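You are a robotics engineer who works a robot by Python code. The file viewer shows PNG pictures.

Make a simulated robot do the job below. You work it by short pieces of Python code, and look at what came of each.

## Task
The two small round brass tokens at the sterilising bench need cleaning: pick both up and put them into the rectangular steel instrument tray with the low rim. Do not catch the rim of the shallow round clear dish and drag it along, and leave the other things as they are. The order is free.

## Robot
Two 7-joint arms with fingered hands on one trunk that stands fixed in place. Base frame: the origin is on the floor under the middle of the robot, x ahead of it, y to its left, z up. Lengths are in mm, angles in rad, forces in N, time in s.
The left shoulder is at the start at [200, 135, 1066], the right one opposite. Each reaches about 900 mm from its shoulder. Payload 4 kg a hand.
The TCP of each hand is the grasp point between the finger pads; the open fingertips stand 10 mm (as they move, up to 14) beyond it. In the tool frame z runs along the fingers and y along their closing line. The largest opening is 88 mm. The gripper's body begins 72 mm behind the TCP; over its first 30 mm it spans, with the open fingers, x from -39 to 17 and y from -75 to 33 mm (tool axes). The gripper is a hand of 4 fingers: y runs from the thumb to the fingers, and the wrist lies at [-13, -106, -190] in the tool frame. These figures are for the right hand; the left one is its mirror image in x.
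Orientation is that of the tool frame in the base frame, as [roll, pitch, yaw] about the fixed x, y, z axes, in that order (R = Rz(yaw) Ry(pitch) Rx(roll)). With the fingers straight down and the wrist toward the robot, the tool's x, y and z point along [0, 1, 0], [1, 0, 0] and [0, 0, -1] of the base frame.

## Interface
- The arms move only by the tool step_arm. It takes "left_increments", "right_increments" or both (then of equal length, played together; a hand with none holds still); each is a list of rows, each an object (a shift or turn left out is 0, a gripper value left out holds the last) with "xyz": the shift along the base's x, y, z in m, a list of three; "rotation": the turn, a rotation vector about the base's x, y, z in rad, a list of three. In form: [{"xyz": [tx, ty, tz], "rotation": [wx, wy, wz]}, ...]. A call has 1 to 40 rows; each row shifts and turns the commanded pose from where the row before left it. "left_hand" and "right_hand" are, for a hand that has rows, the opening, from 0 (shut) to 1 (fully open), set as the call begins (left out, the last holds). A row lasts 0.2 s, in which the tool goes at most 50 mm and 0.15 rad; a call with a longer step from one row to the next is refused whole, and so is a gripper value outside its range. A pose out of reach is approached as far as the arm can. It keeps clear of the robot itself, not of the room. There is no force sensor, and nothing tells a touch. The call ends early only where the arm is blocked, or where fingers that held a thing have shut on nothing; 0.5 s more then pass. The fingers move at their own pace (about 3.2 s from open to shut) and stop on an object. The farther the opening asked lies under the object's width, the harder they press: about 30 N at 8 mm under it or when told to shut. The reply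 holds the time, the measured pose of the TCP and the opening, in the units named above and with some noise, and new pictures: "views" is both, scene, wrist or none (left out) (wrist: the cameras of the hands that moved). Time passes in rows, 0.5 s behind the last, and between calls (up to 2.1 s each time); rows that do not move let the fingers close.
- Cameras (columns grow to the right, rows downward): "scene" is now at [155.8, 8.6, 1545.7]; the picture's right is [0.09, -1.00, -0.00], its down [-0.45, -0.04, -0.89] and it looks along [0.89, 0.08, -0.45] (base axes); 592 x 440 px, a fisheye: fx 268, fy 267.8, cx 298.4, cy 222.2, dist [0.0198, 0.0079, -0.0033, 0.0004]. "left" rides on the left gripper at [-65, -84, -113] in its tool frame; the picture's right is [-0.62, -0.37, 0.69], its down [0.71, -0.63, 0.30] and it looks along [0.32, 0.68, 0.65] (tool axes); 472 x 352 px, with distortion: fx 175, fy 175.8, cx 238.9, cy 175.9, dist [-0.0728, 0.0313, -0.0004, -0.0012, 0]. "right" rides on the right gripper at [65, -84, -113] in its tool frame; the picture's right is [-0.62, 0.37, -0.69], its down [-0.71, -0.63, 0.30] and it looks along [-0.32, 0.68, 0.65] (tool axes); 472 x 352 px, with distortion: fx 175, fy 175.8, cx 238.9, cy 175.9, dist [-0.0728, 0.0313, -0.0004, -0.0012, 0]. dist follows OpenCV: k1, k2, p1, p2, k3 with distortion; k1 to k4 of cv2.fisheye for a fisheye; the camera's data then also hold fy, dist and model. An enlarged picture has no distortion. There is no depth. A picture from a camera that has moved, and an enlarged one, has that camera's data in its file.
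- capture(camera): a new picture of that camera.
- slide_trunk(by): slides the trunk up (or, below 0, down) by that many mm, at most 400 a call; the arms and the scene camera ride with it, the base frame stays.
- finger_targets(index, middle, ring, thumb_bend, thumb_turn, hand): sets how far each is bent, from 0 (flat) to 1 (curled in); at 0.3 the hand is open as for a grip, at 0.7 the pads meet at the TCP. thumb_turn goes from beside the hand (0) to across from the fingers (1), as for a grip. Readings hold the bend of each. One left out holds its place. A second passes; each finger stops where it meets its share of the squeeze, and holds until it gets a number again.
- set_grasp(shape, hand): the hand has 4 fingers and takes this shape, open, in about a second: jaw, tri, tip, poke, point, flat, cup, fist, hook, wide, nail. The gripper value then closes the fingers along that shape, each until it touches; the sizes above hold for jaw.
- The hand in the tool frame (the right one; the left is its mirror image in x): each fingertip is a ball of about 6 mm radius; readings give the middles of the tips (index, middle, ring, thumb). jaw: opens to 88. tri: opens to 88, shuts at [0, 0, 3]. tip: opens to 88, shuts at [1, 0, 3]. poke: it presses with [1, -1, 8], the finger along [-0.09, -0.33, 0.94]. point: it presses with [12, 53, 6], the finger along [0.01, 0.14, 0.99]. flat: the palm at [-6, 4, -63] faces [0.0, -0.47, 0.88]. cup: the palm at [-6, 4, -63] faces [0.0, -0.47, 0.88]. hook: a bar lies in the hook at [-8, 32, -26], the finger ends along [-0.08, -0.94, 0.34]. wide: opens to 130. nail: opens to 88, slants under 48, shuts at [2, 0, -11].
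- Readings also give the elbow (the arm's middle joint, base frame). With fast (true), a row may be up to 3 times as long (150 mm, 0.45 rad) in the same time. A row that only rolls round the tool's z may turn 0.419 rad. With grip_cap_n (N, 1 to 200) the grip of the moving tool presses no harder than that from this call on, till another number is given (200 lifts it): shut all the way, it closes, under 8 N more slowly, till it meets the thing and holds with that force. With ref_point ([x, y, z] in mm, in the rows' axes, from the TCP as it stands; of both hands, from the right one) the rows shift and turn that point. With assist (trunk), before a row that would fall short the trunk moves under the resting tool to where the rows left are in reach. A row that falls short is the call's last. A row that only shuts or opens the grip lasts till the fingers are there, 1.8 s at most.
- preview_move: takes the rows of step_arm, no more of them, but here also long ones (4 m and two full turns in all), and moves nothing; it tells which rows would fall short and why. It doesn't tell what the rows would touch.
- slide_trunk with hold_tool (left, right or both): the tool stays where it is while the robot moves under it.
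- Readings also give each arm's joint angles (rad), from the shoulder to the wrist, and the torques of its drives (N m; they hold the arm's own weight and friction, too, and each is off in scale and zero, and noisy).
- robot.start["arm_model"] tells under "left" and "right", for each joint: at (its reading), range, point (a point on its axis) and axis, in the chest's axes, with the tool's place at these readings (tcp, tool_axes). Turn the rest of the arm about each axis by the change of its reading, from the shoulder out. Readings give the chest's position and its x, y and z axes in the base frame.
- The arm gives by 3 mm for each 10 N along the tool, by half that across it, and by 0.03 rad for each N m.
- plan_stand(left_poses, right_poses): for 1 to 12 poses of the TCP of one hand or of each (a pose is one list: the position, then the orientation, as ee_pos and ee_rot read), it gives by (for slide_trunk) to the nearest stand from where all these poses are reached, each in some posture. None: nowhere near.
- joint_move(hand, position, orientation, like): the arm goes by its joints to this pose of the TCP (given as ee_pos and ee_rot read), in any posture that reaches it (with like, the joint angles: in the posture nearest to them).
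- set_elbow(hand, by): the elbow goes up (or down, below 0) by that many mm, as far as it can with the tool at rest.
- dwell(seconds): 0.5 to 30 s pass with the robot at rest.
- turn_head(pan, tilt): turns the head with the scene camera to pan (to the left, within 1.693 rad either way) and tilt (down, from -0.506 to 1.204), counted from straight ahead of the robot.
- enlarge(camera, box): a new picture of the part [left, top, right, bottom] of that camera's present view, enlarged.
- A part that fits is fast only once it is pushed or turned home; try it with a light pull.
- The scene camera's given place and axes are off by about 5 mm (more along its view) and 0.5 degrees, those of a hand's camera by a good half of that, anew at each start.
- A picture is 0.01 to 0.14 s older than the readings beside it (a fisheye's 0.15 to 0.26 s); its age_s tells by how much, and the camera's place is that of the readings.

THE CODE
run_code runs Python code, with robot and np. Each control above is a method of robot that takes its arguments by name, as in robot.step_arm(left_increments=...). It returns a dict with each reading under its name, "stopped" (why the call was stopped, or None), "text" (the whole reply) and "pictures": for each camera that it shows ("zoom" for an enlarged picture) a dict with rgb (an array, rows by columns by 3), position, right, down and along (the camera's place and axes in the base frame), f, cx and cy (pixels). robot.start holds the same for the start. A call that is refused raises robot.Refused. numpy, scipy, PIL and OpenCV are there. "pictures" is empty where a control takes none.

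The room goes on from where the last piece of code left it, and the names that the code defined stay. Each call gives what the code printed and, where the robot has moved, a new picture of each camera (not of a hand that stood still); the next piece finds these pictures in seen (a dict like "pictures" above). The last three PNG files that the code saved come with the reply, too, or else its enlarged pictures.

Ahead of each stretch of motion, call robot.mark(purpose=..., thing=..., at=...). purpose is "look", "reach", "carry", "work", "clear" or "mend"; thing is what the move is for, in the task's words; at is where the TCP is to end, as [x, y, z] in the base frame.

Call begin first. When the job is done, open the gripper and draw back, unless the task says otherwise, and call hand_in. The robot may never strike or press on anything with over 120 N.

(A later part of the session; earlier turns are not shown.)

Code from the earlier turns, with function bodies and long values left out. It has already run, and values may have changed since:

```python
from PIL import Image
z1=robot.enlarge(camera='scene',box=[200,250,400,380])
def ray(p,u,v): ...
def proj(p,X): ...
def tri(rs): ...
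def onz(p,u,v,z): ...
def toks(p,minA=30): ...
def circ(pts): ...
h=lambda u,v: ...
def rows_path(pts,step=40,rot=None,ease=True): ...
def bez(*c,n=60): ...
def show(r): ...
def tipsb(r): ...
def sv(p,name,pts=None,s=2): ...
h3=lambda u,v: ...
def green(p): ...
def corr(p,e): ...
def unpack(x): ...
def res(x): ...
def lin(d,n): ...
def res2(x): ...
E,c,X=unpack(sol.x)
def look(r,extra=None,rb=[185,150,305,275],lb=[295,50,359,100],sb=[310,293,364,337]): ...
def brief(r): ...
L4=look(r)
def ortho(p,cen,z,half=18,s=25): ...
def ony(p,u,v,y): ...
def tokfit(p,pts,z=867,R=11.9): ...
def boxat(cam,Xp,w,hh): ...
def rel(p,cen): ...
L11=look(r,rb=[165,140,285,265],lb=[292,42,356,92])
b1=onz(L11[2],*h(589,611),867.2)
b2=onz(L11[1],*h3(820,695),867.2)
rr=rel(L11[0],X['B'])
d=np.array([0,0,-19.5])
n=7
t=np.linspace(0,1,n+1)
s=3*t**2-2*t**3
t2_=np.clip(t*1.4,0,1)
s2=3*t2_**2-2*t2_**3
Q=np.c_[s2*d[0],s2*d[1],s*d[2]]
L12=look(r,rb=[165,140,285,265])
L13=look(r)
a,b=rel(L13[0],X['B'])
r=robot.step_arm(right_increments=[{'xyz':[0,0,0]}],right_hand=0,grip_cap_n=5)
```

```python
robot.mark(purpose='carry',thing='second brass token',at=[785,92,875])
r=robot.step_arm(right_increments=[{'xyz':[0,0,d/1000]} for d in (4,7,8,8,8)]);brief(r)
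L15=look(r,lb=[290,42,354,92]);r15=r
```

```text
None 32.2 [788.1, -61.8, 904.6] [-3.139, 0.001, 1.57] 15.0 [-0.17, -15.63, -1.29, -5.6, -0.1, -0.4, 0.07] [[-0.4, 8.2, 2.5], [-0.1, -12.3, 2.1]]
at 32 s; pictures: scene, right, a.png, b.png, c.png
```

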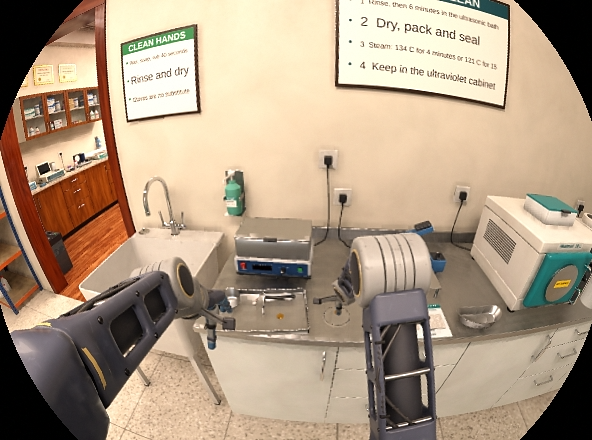

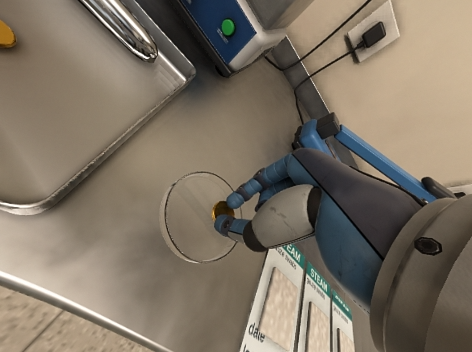

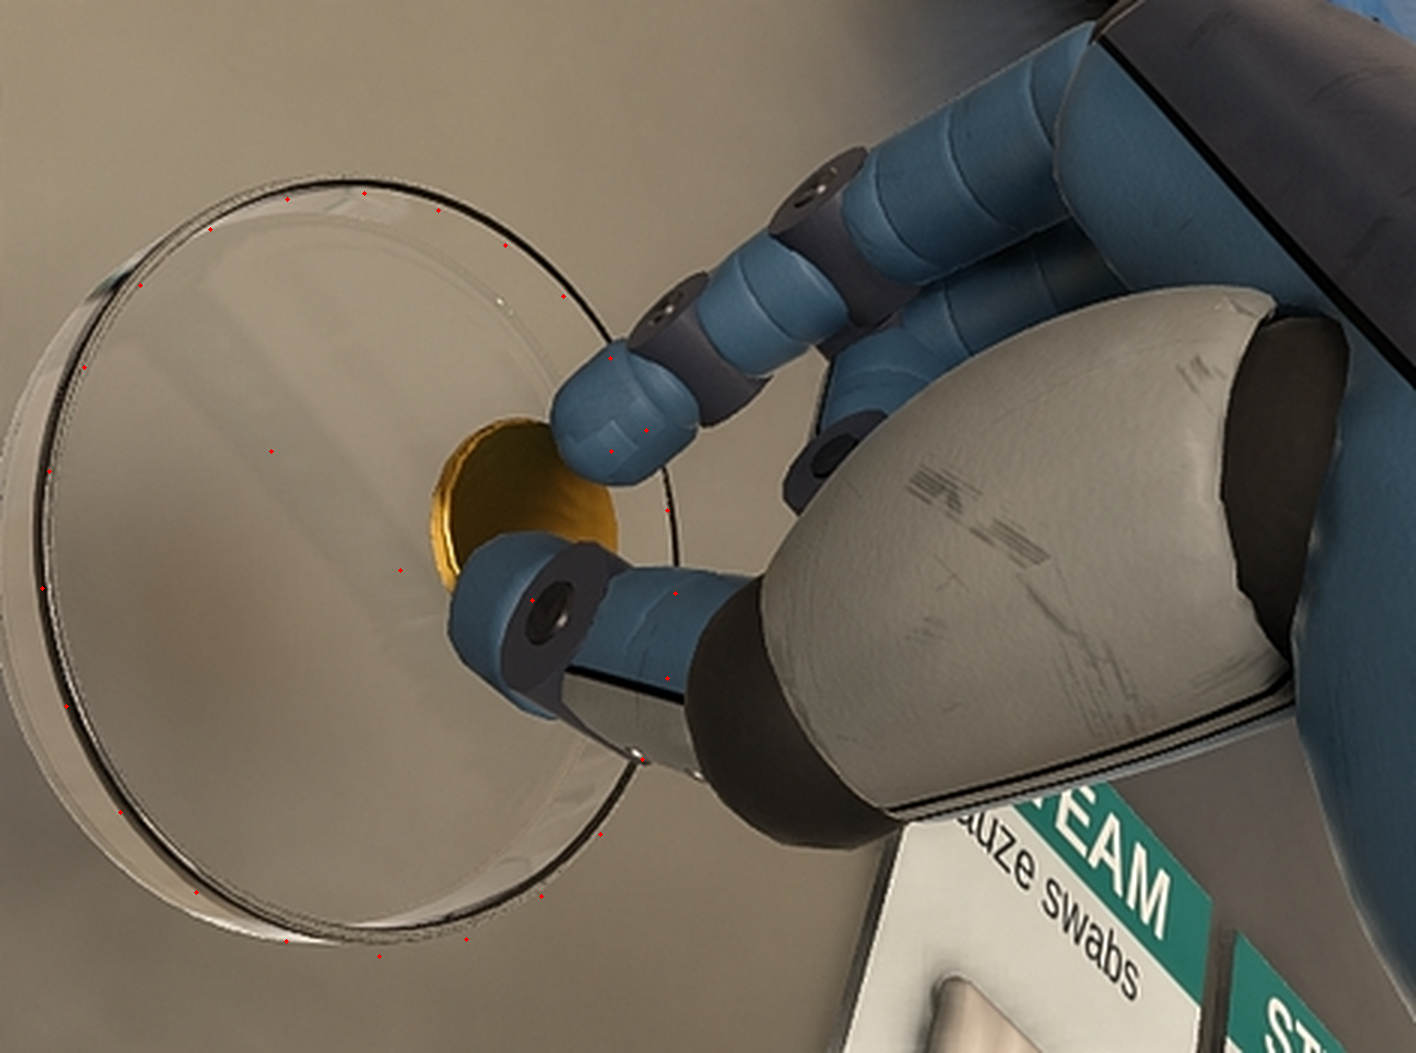

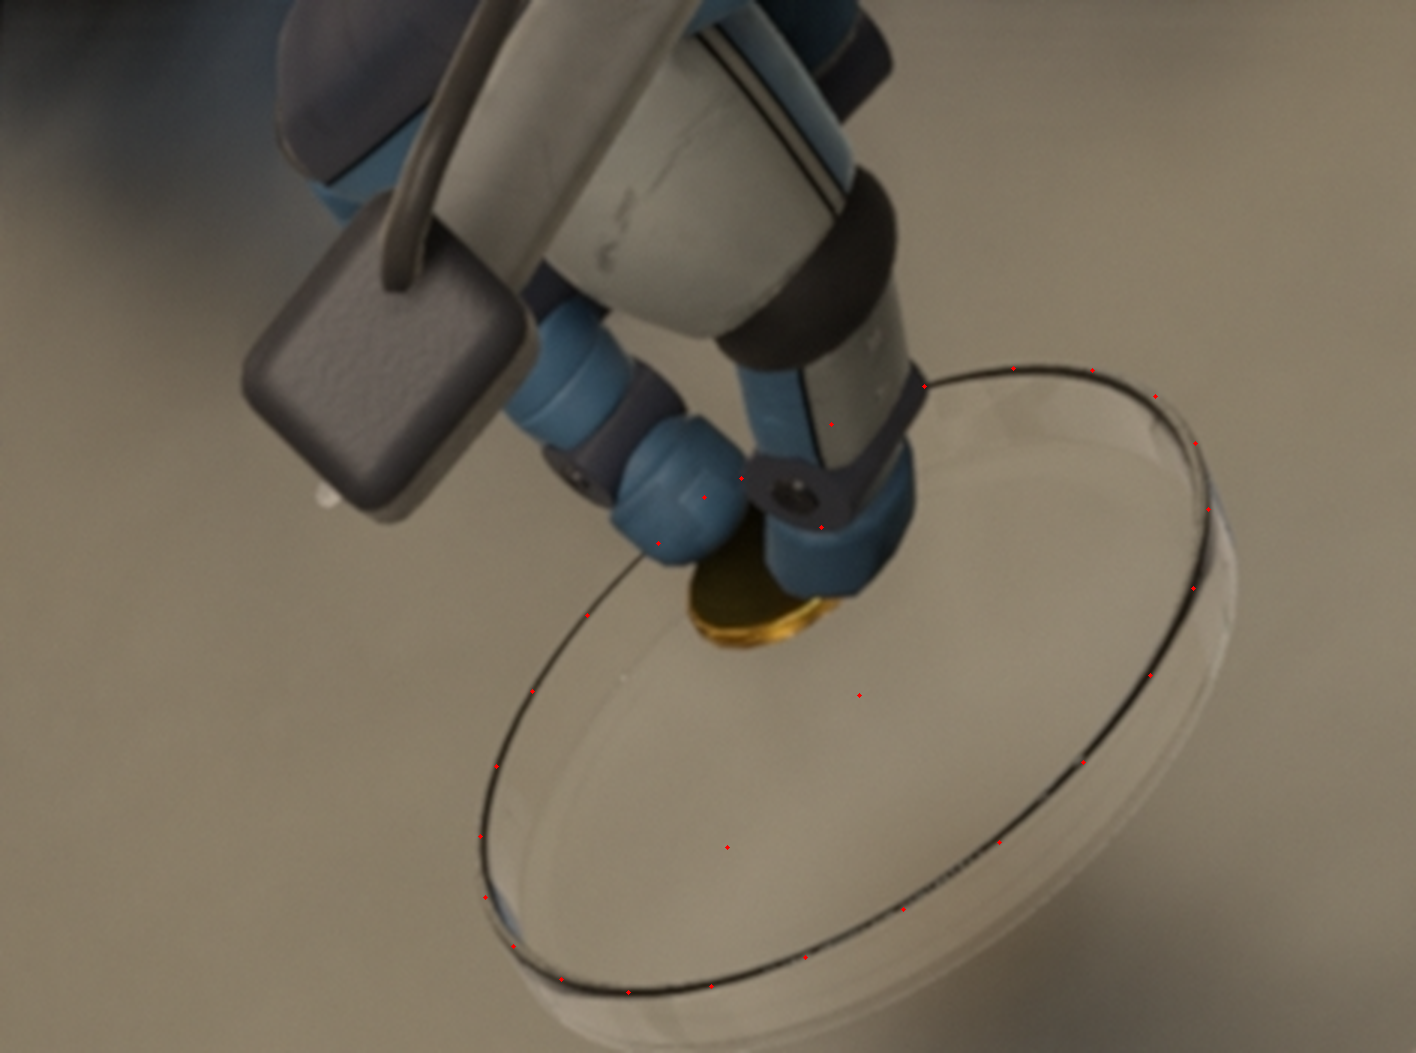

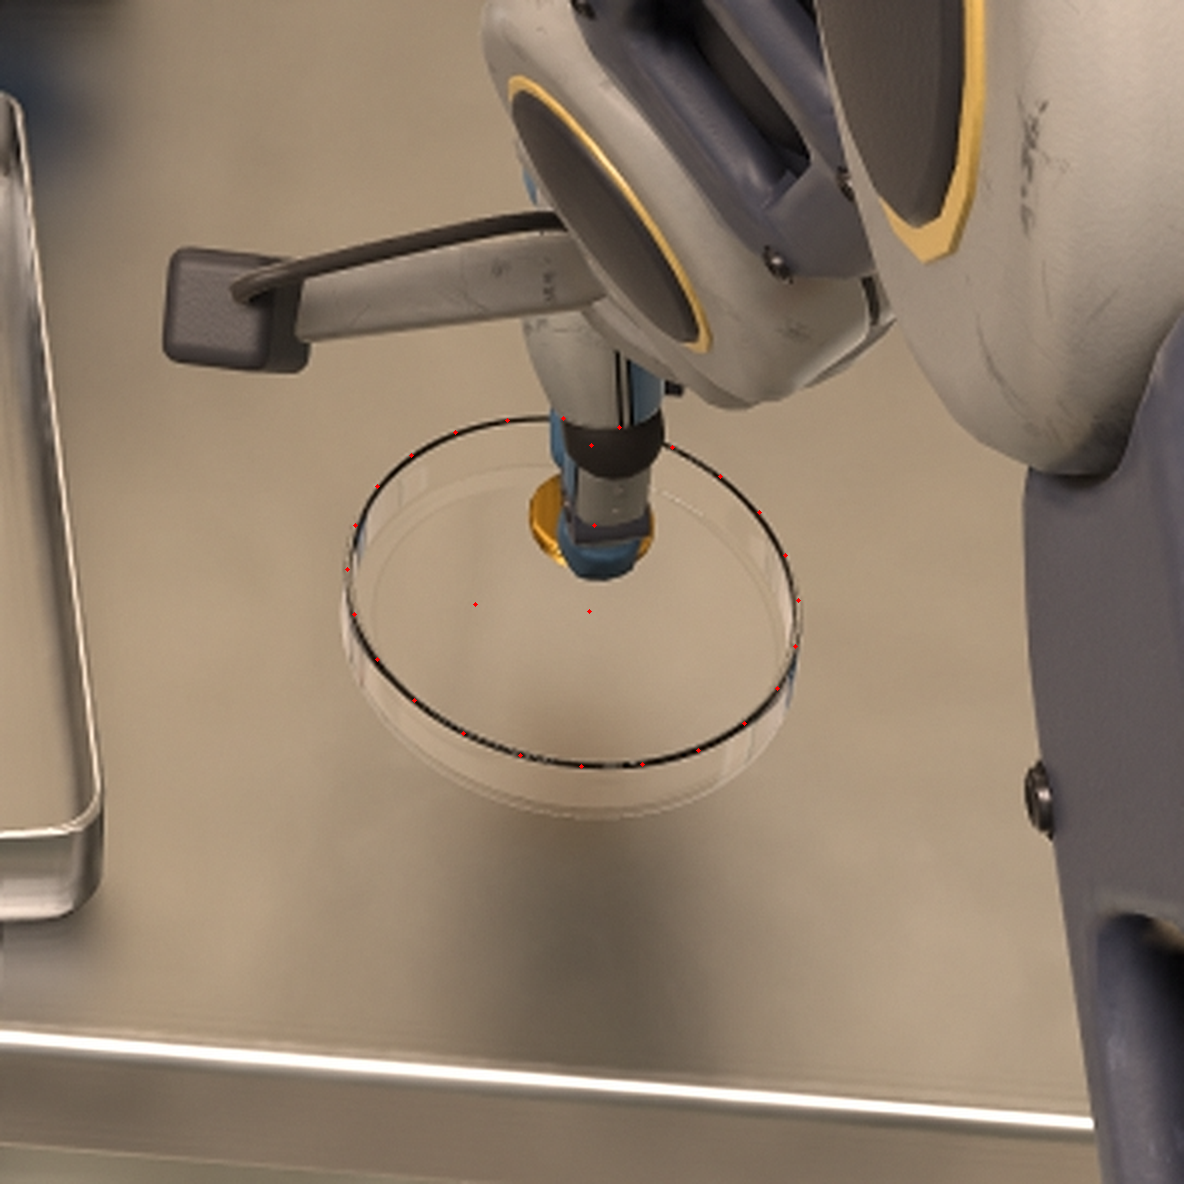

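```python
p=np.array(r15['right_ee_pos']);g=np.array([785,91,875.5])
path=bez(p,p+[0,30,22],[786,78,937],[785,91,930],g)
print([q.round(0) for q in path if 20<q[1]<65])
robot.mark(purpose='carry',thing='second brass token',at=g.tolist())
r=robot.step_arm(right_increments=rows_path(path,step=24));brief(r);r16=r
L16=look(r,rb=[150,140,290,275],lb=boxat('left',g,70,54))
```

```text
[array([787.,  22., 926.]), array([787.,  26., 927.]), array([787.,  30., 927.]), array([787.,  33., 927.]), array([787.,  37., 927.]), array([786.,  41., 927.]), array([786.,  44., 927.]), array([786.,  48., 927.]), array([786.,  51., 926.]), array([786.,  54., 926.]), array([786.,  57., 926.]), array([786.,  60., 925.]), array([786.,  63., 924.])]
None 35.1 [786.0, 88.3, 878.4] [-3.139, 0.001, 1.57] 15.0 [-0.26, -17.21, -2.29, -5.24, -0.21, -0.38, 0.08] [[-0.4, 8.2, 2.5], [-0.1, -12.3, 2.1]]
at 35 s; pictures: scene, right, a.png, b.png, c.png
```

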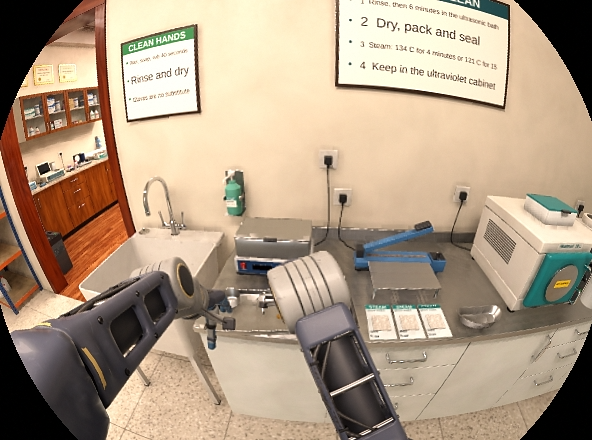

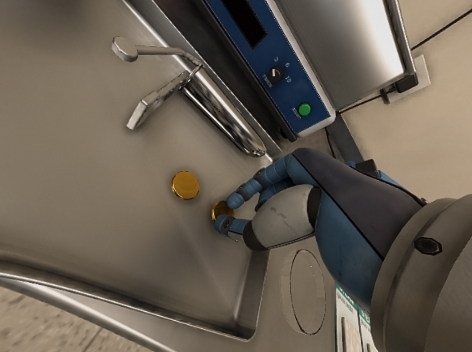

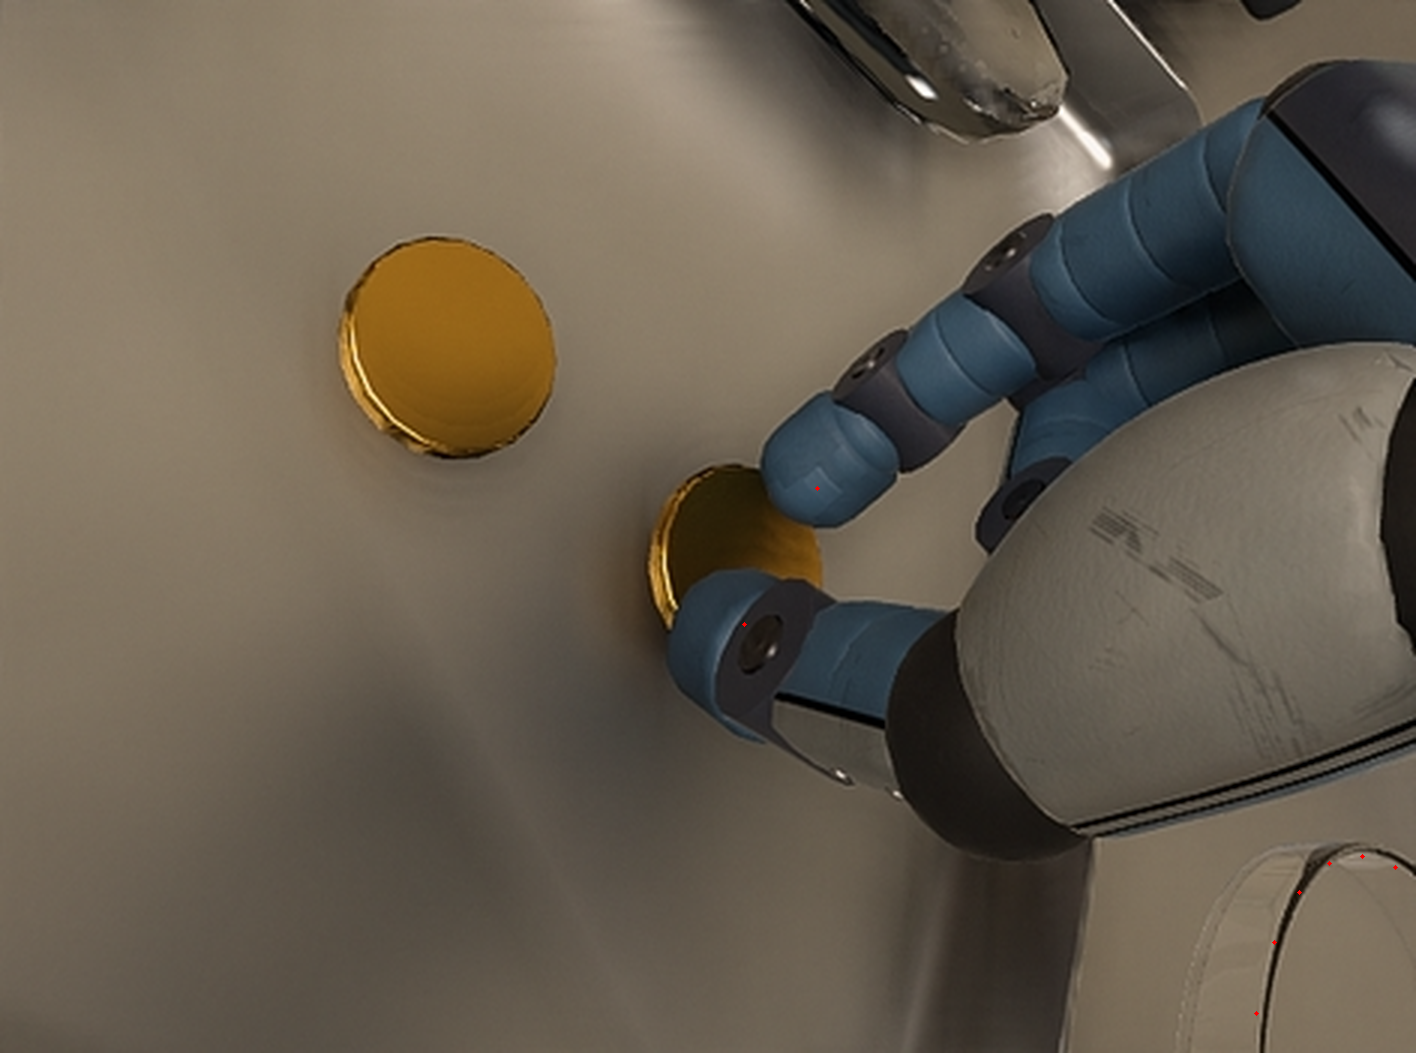

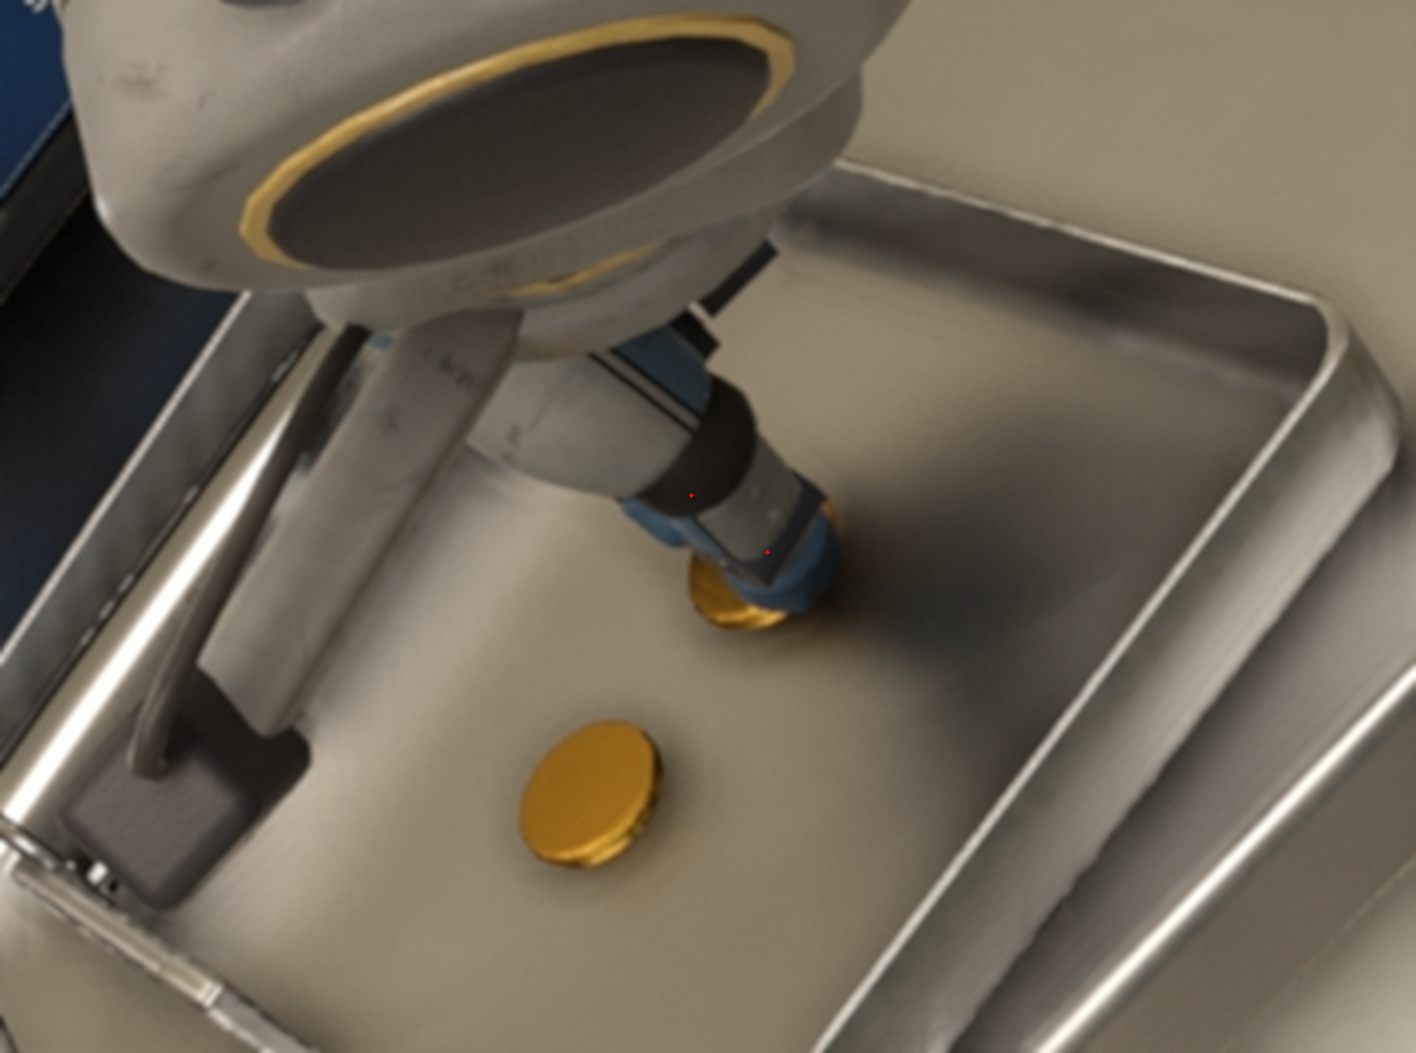

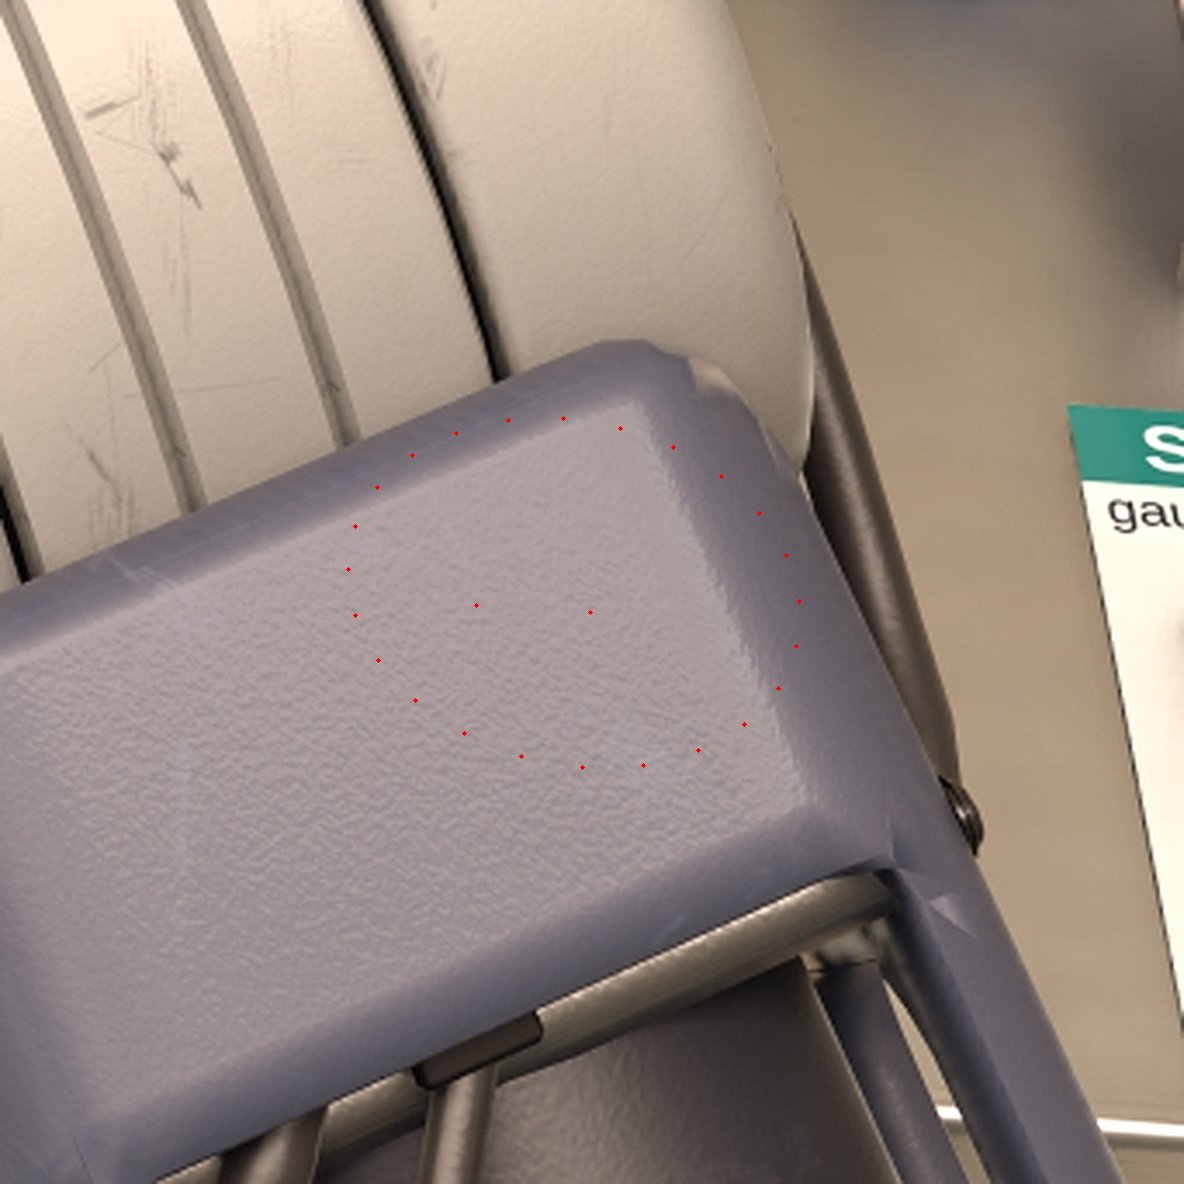

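```python
r=robot.step_arm(right_increments=[{'xyz':[0,0,-.003]}]);brief(r)
g=np.array([630,-130,1050.])
robot.mark(purpose='clear',thing='second brass token',at=g.tolist())
r=robot.step_arm(right_increments=[{'xyz':[0,0,0]}],right_hand=33/88);brief(r)
assert r['right_width']>28
p=np.array(r['right_ee_pos'])
r=robot.step_arm(right_increments=rows_path(bez(p,p+[0,0,110],[720,-20,1030],g),step=42),right_hand=1);brief(r)
ze=robot.enlarge(camera='scene',box=[200,250,400,380])['pictures']['zoom']
Image.fromarray(np.hstack([z1['pictures']['zoom']['rgb'],ze['rgb']])).save('a.png')
zf=robot.enlarge(camera='left',box=[225,50,365,190])['pictures']['zoom'];sv(zf,'b.png',None,2)
for cc,s in toks(ze): print(onz(corr(ze,E['s']),*cc,866),s[4])
```

```text
None 35.6 [784.7, 89.3, 875.2] [-3.139, 0.001, 1.57] 15.1 [-0.34, -17.7, -2.47, -5.2, -0.11, -0.25, 0.09] [[-0.4, 8.2, 2.5], [-0.1, -12.3, 2.1]]
None 36.9 [784.7, 89.2, 875.6] [-3.137, 0.001, 1.57] 34.4 [-0.22, -16.72, -2.19, -4.63, -0.16, -0.16, 0.08] [[0.0, 22.4, 4.5], [0.2, -25.7, 3.1]]
None 40.2 [632.6, -129.4, 1049.6] [-3.139, 0.001, 1.57] 83.3 [-0.86, -7.32, -0.99, -6.06, -0.19, -0.42, 0.14] [[-0.2, 48.7, 2.4], [-0.4, -51.1, 0.6]]
[777.846 129.764 866.   ] 225
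[766.084  89.468 866.   ] 233
at 40 s; pictures: scene, right, a.png, b.png
```

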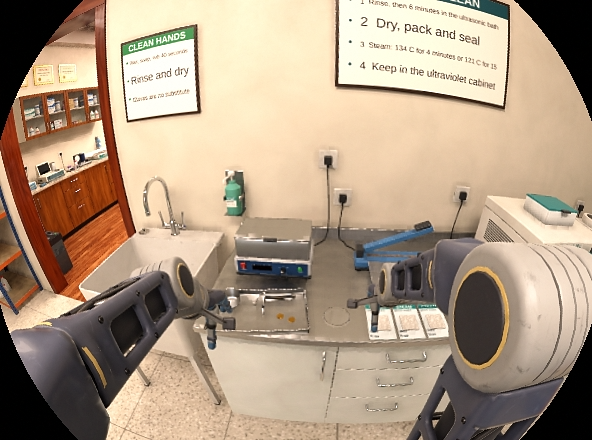

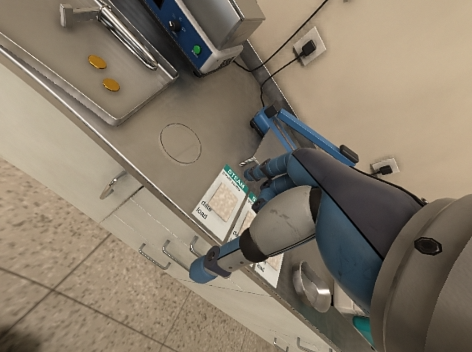

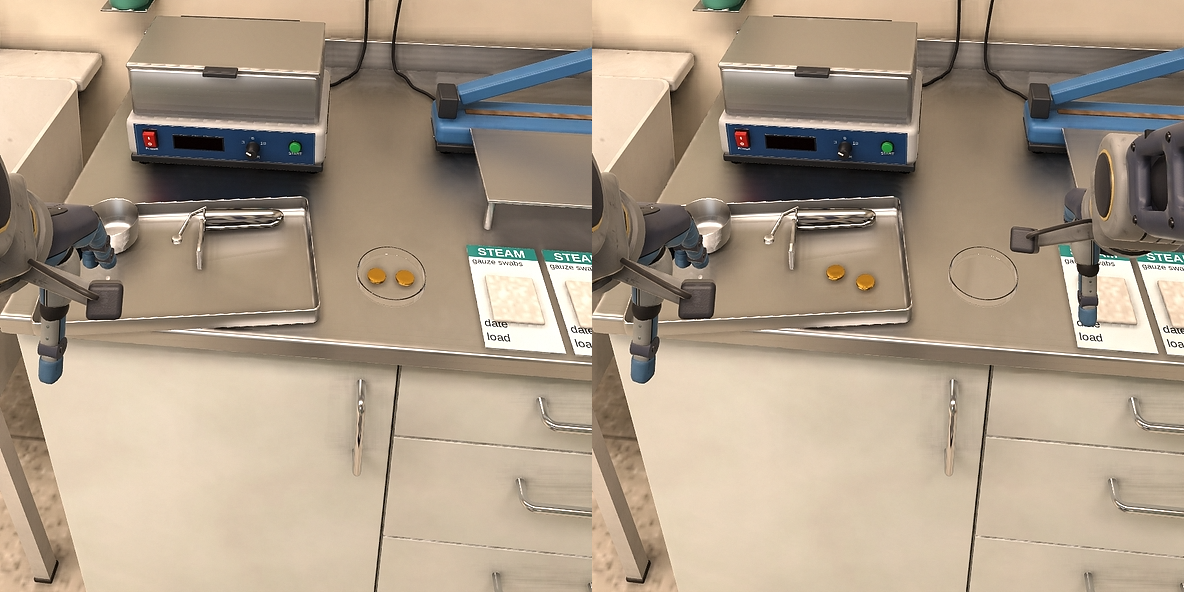

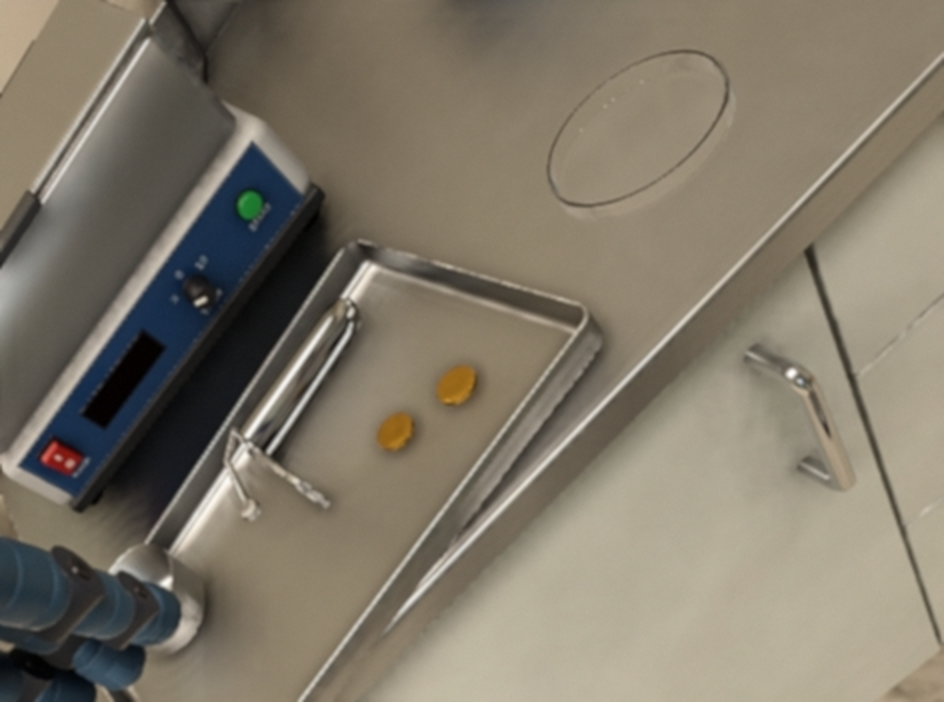

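Request:
hand_in()

```text
Handed in.
```

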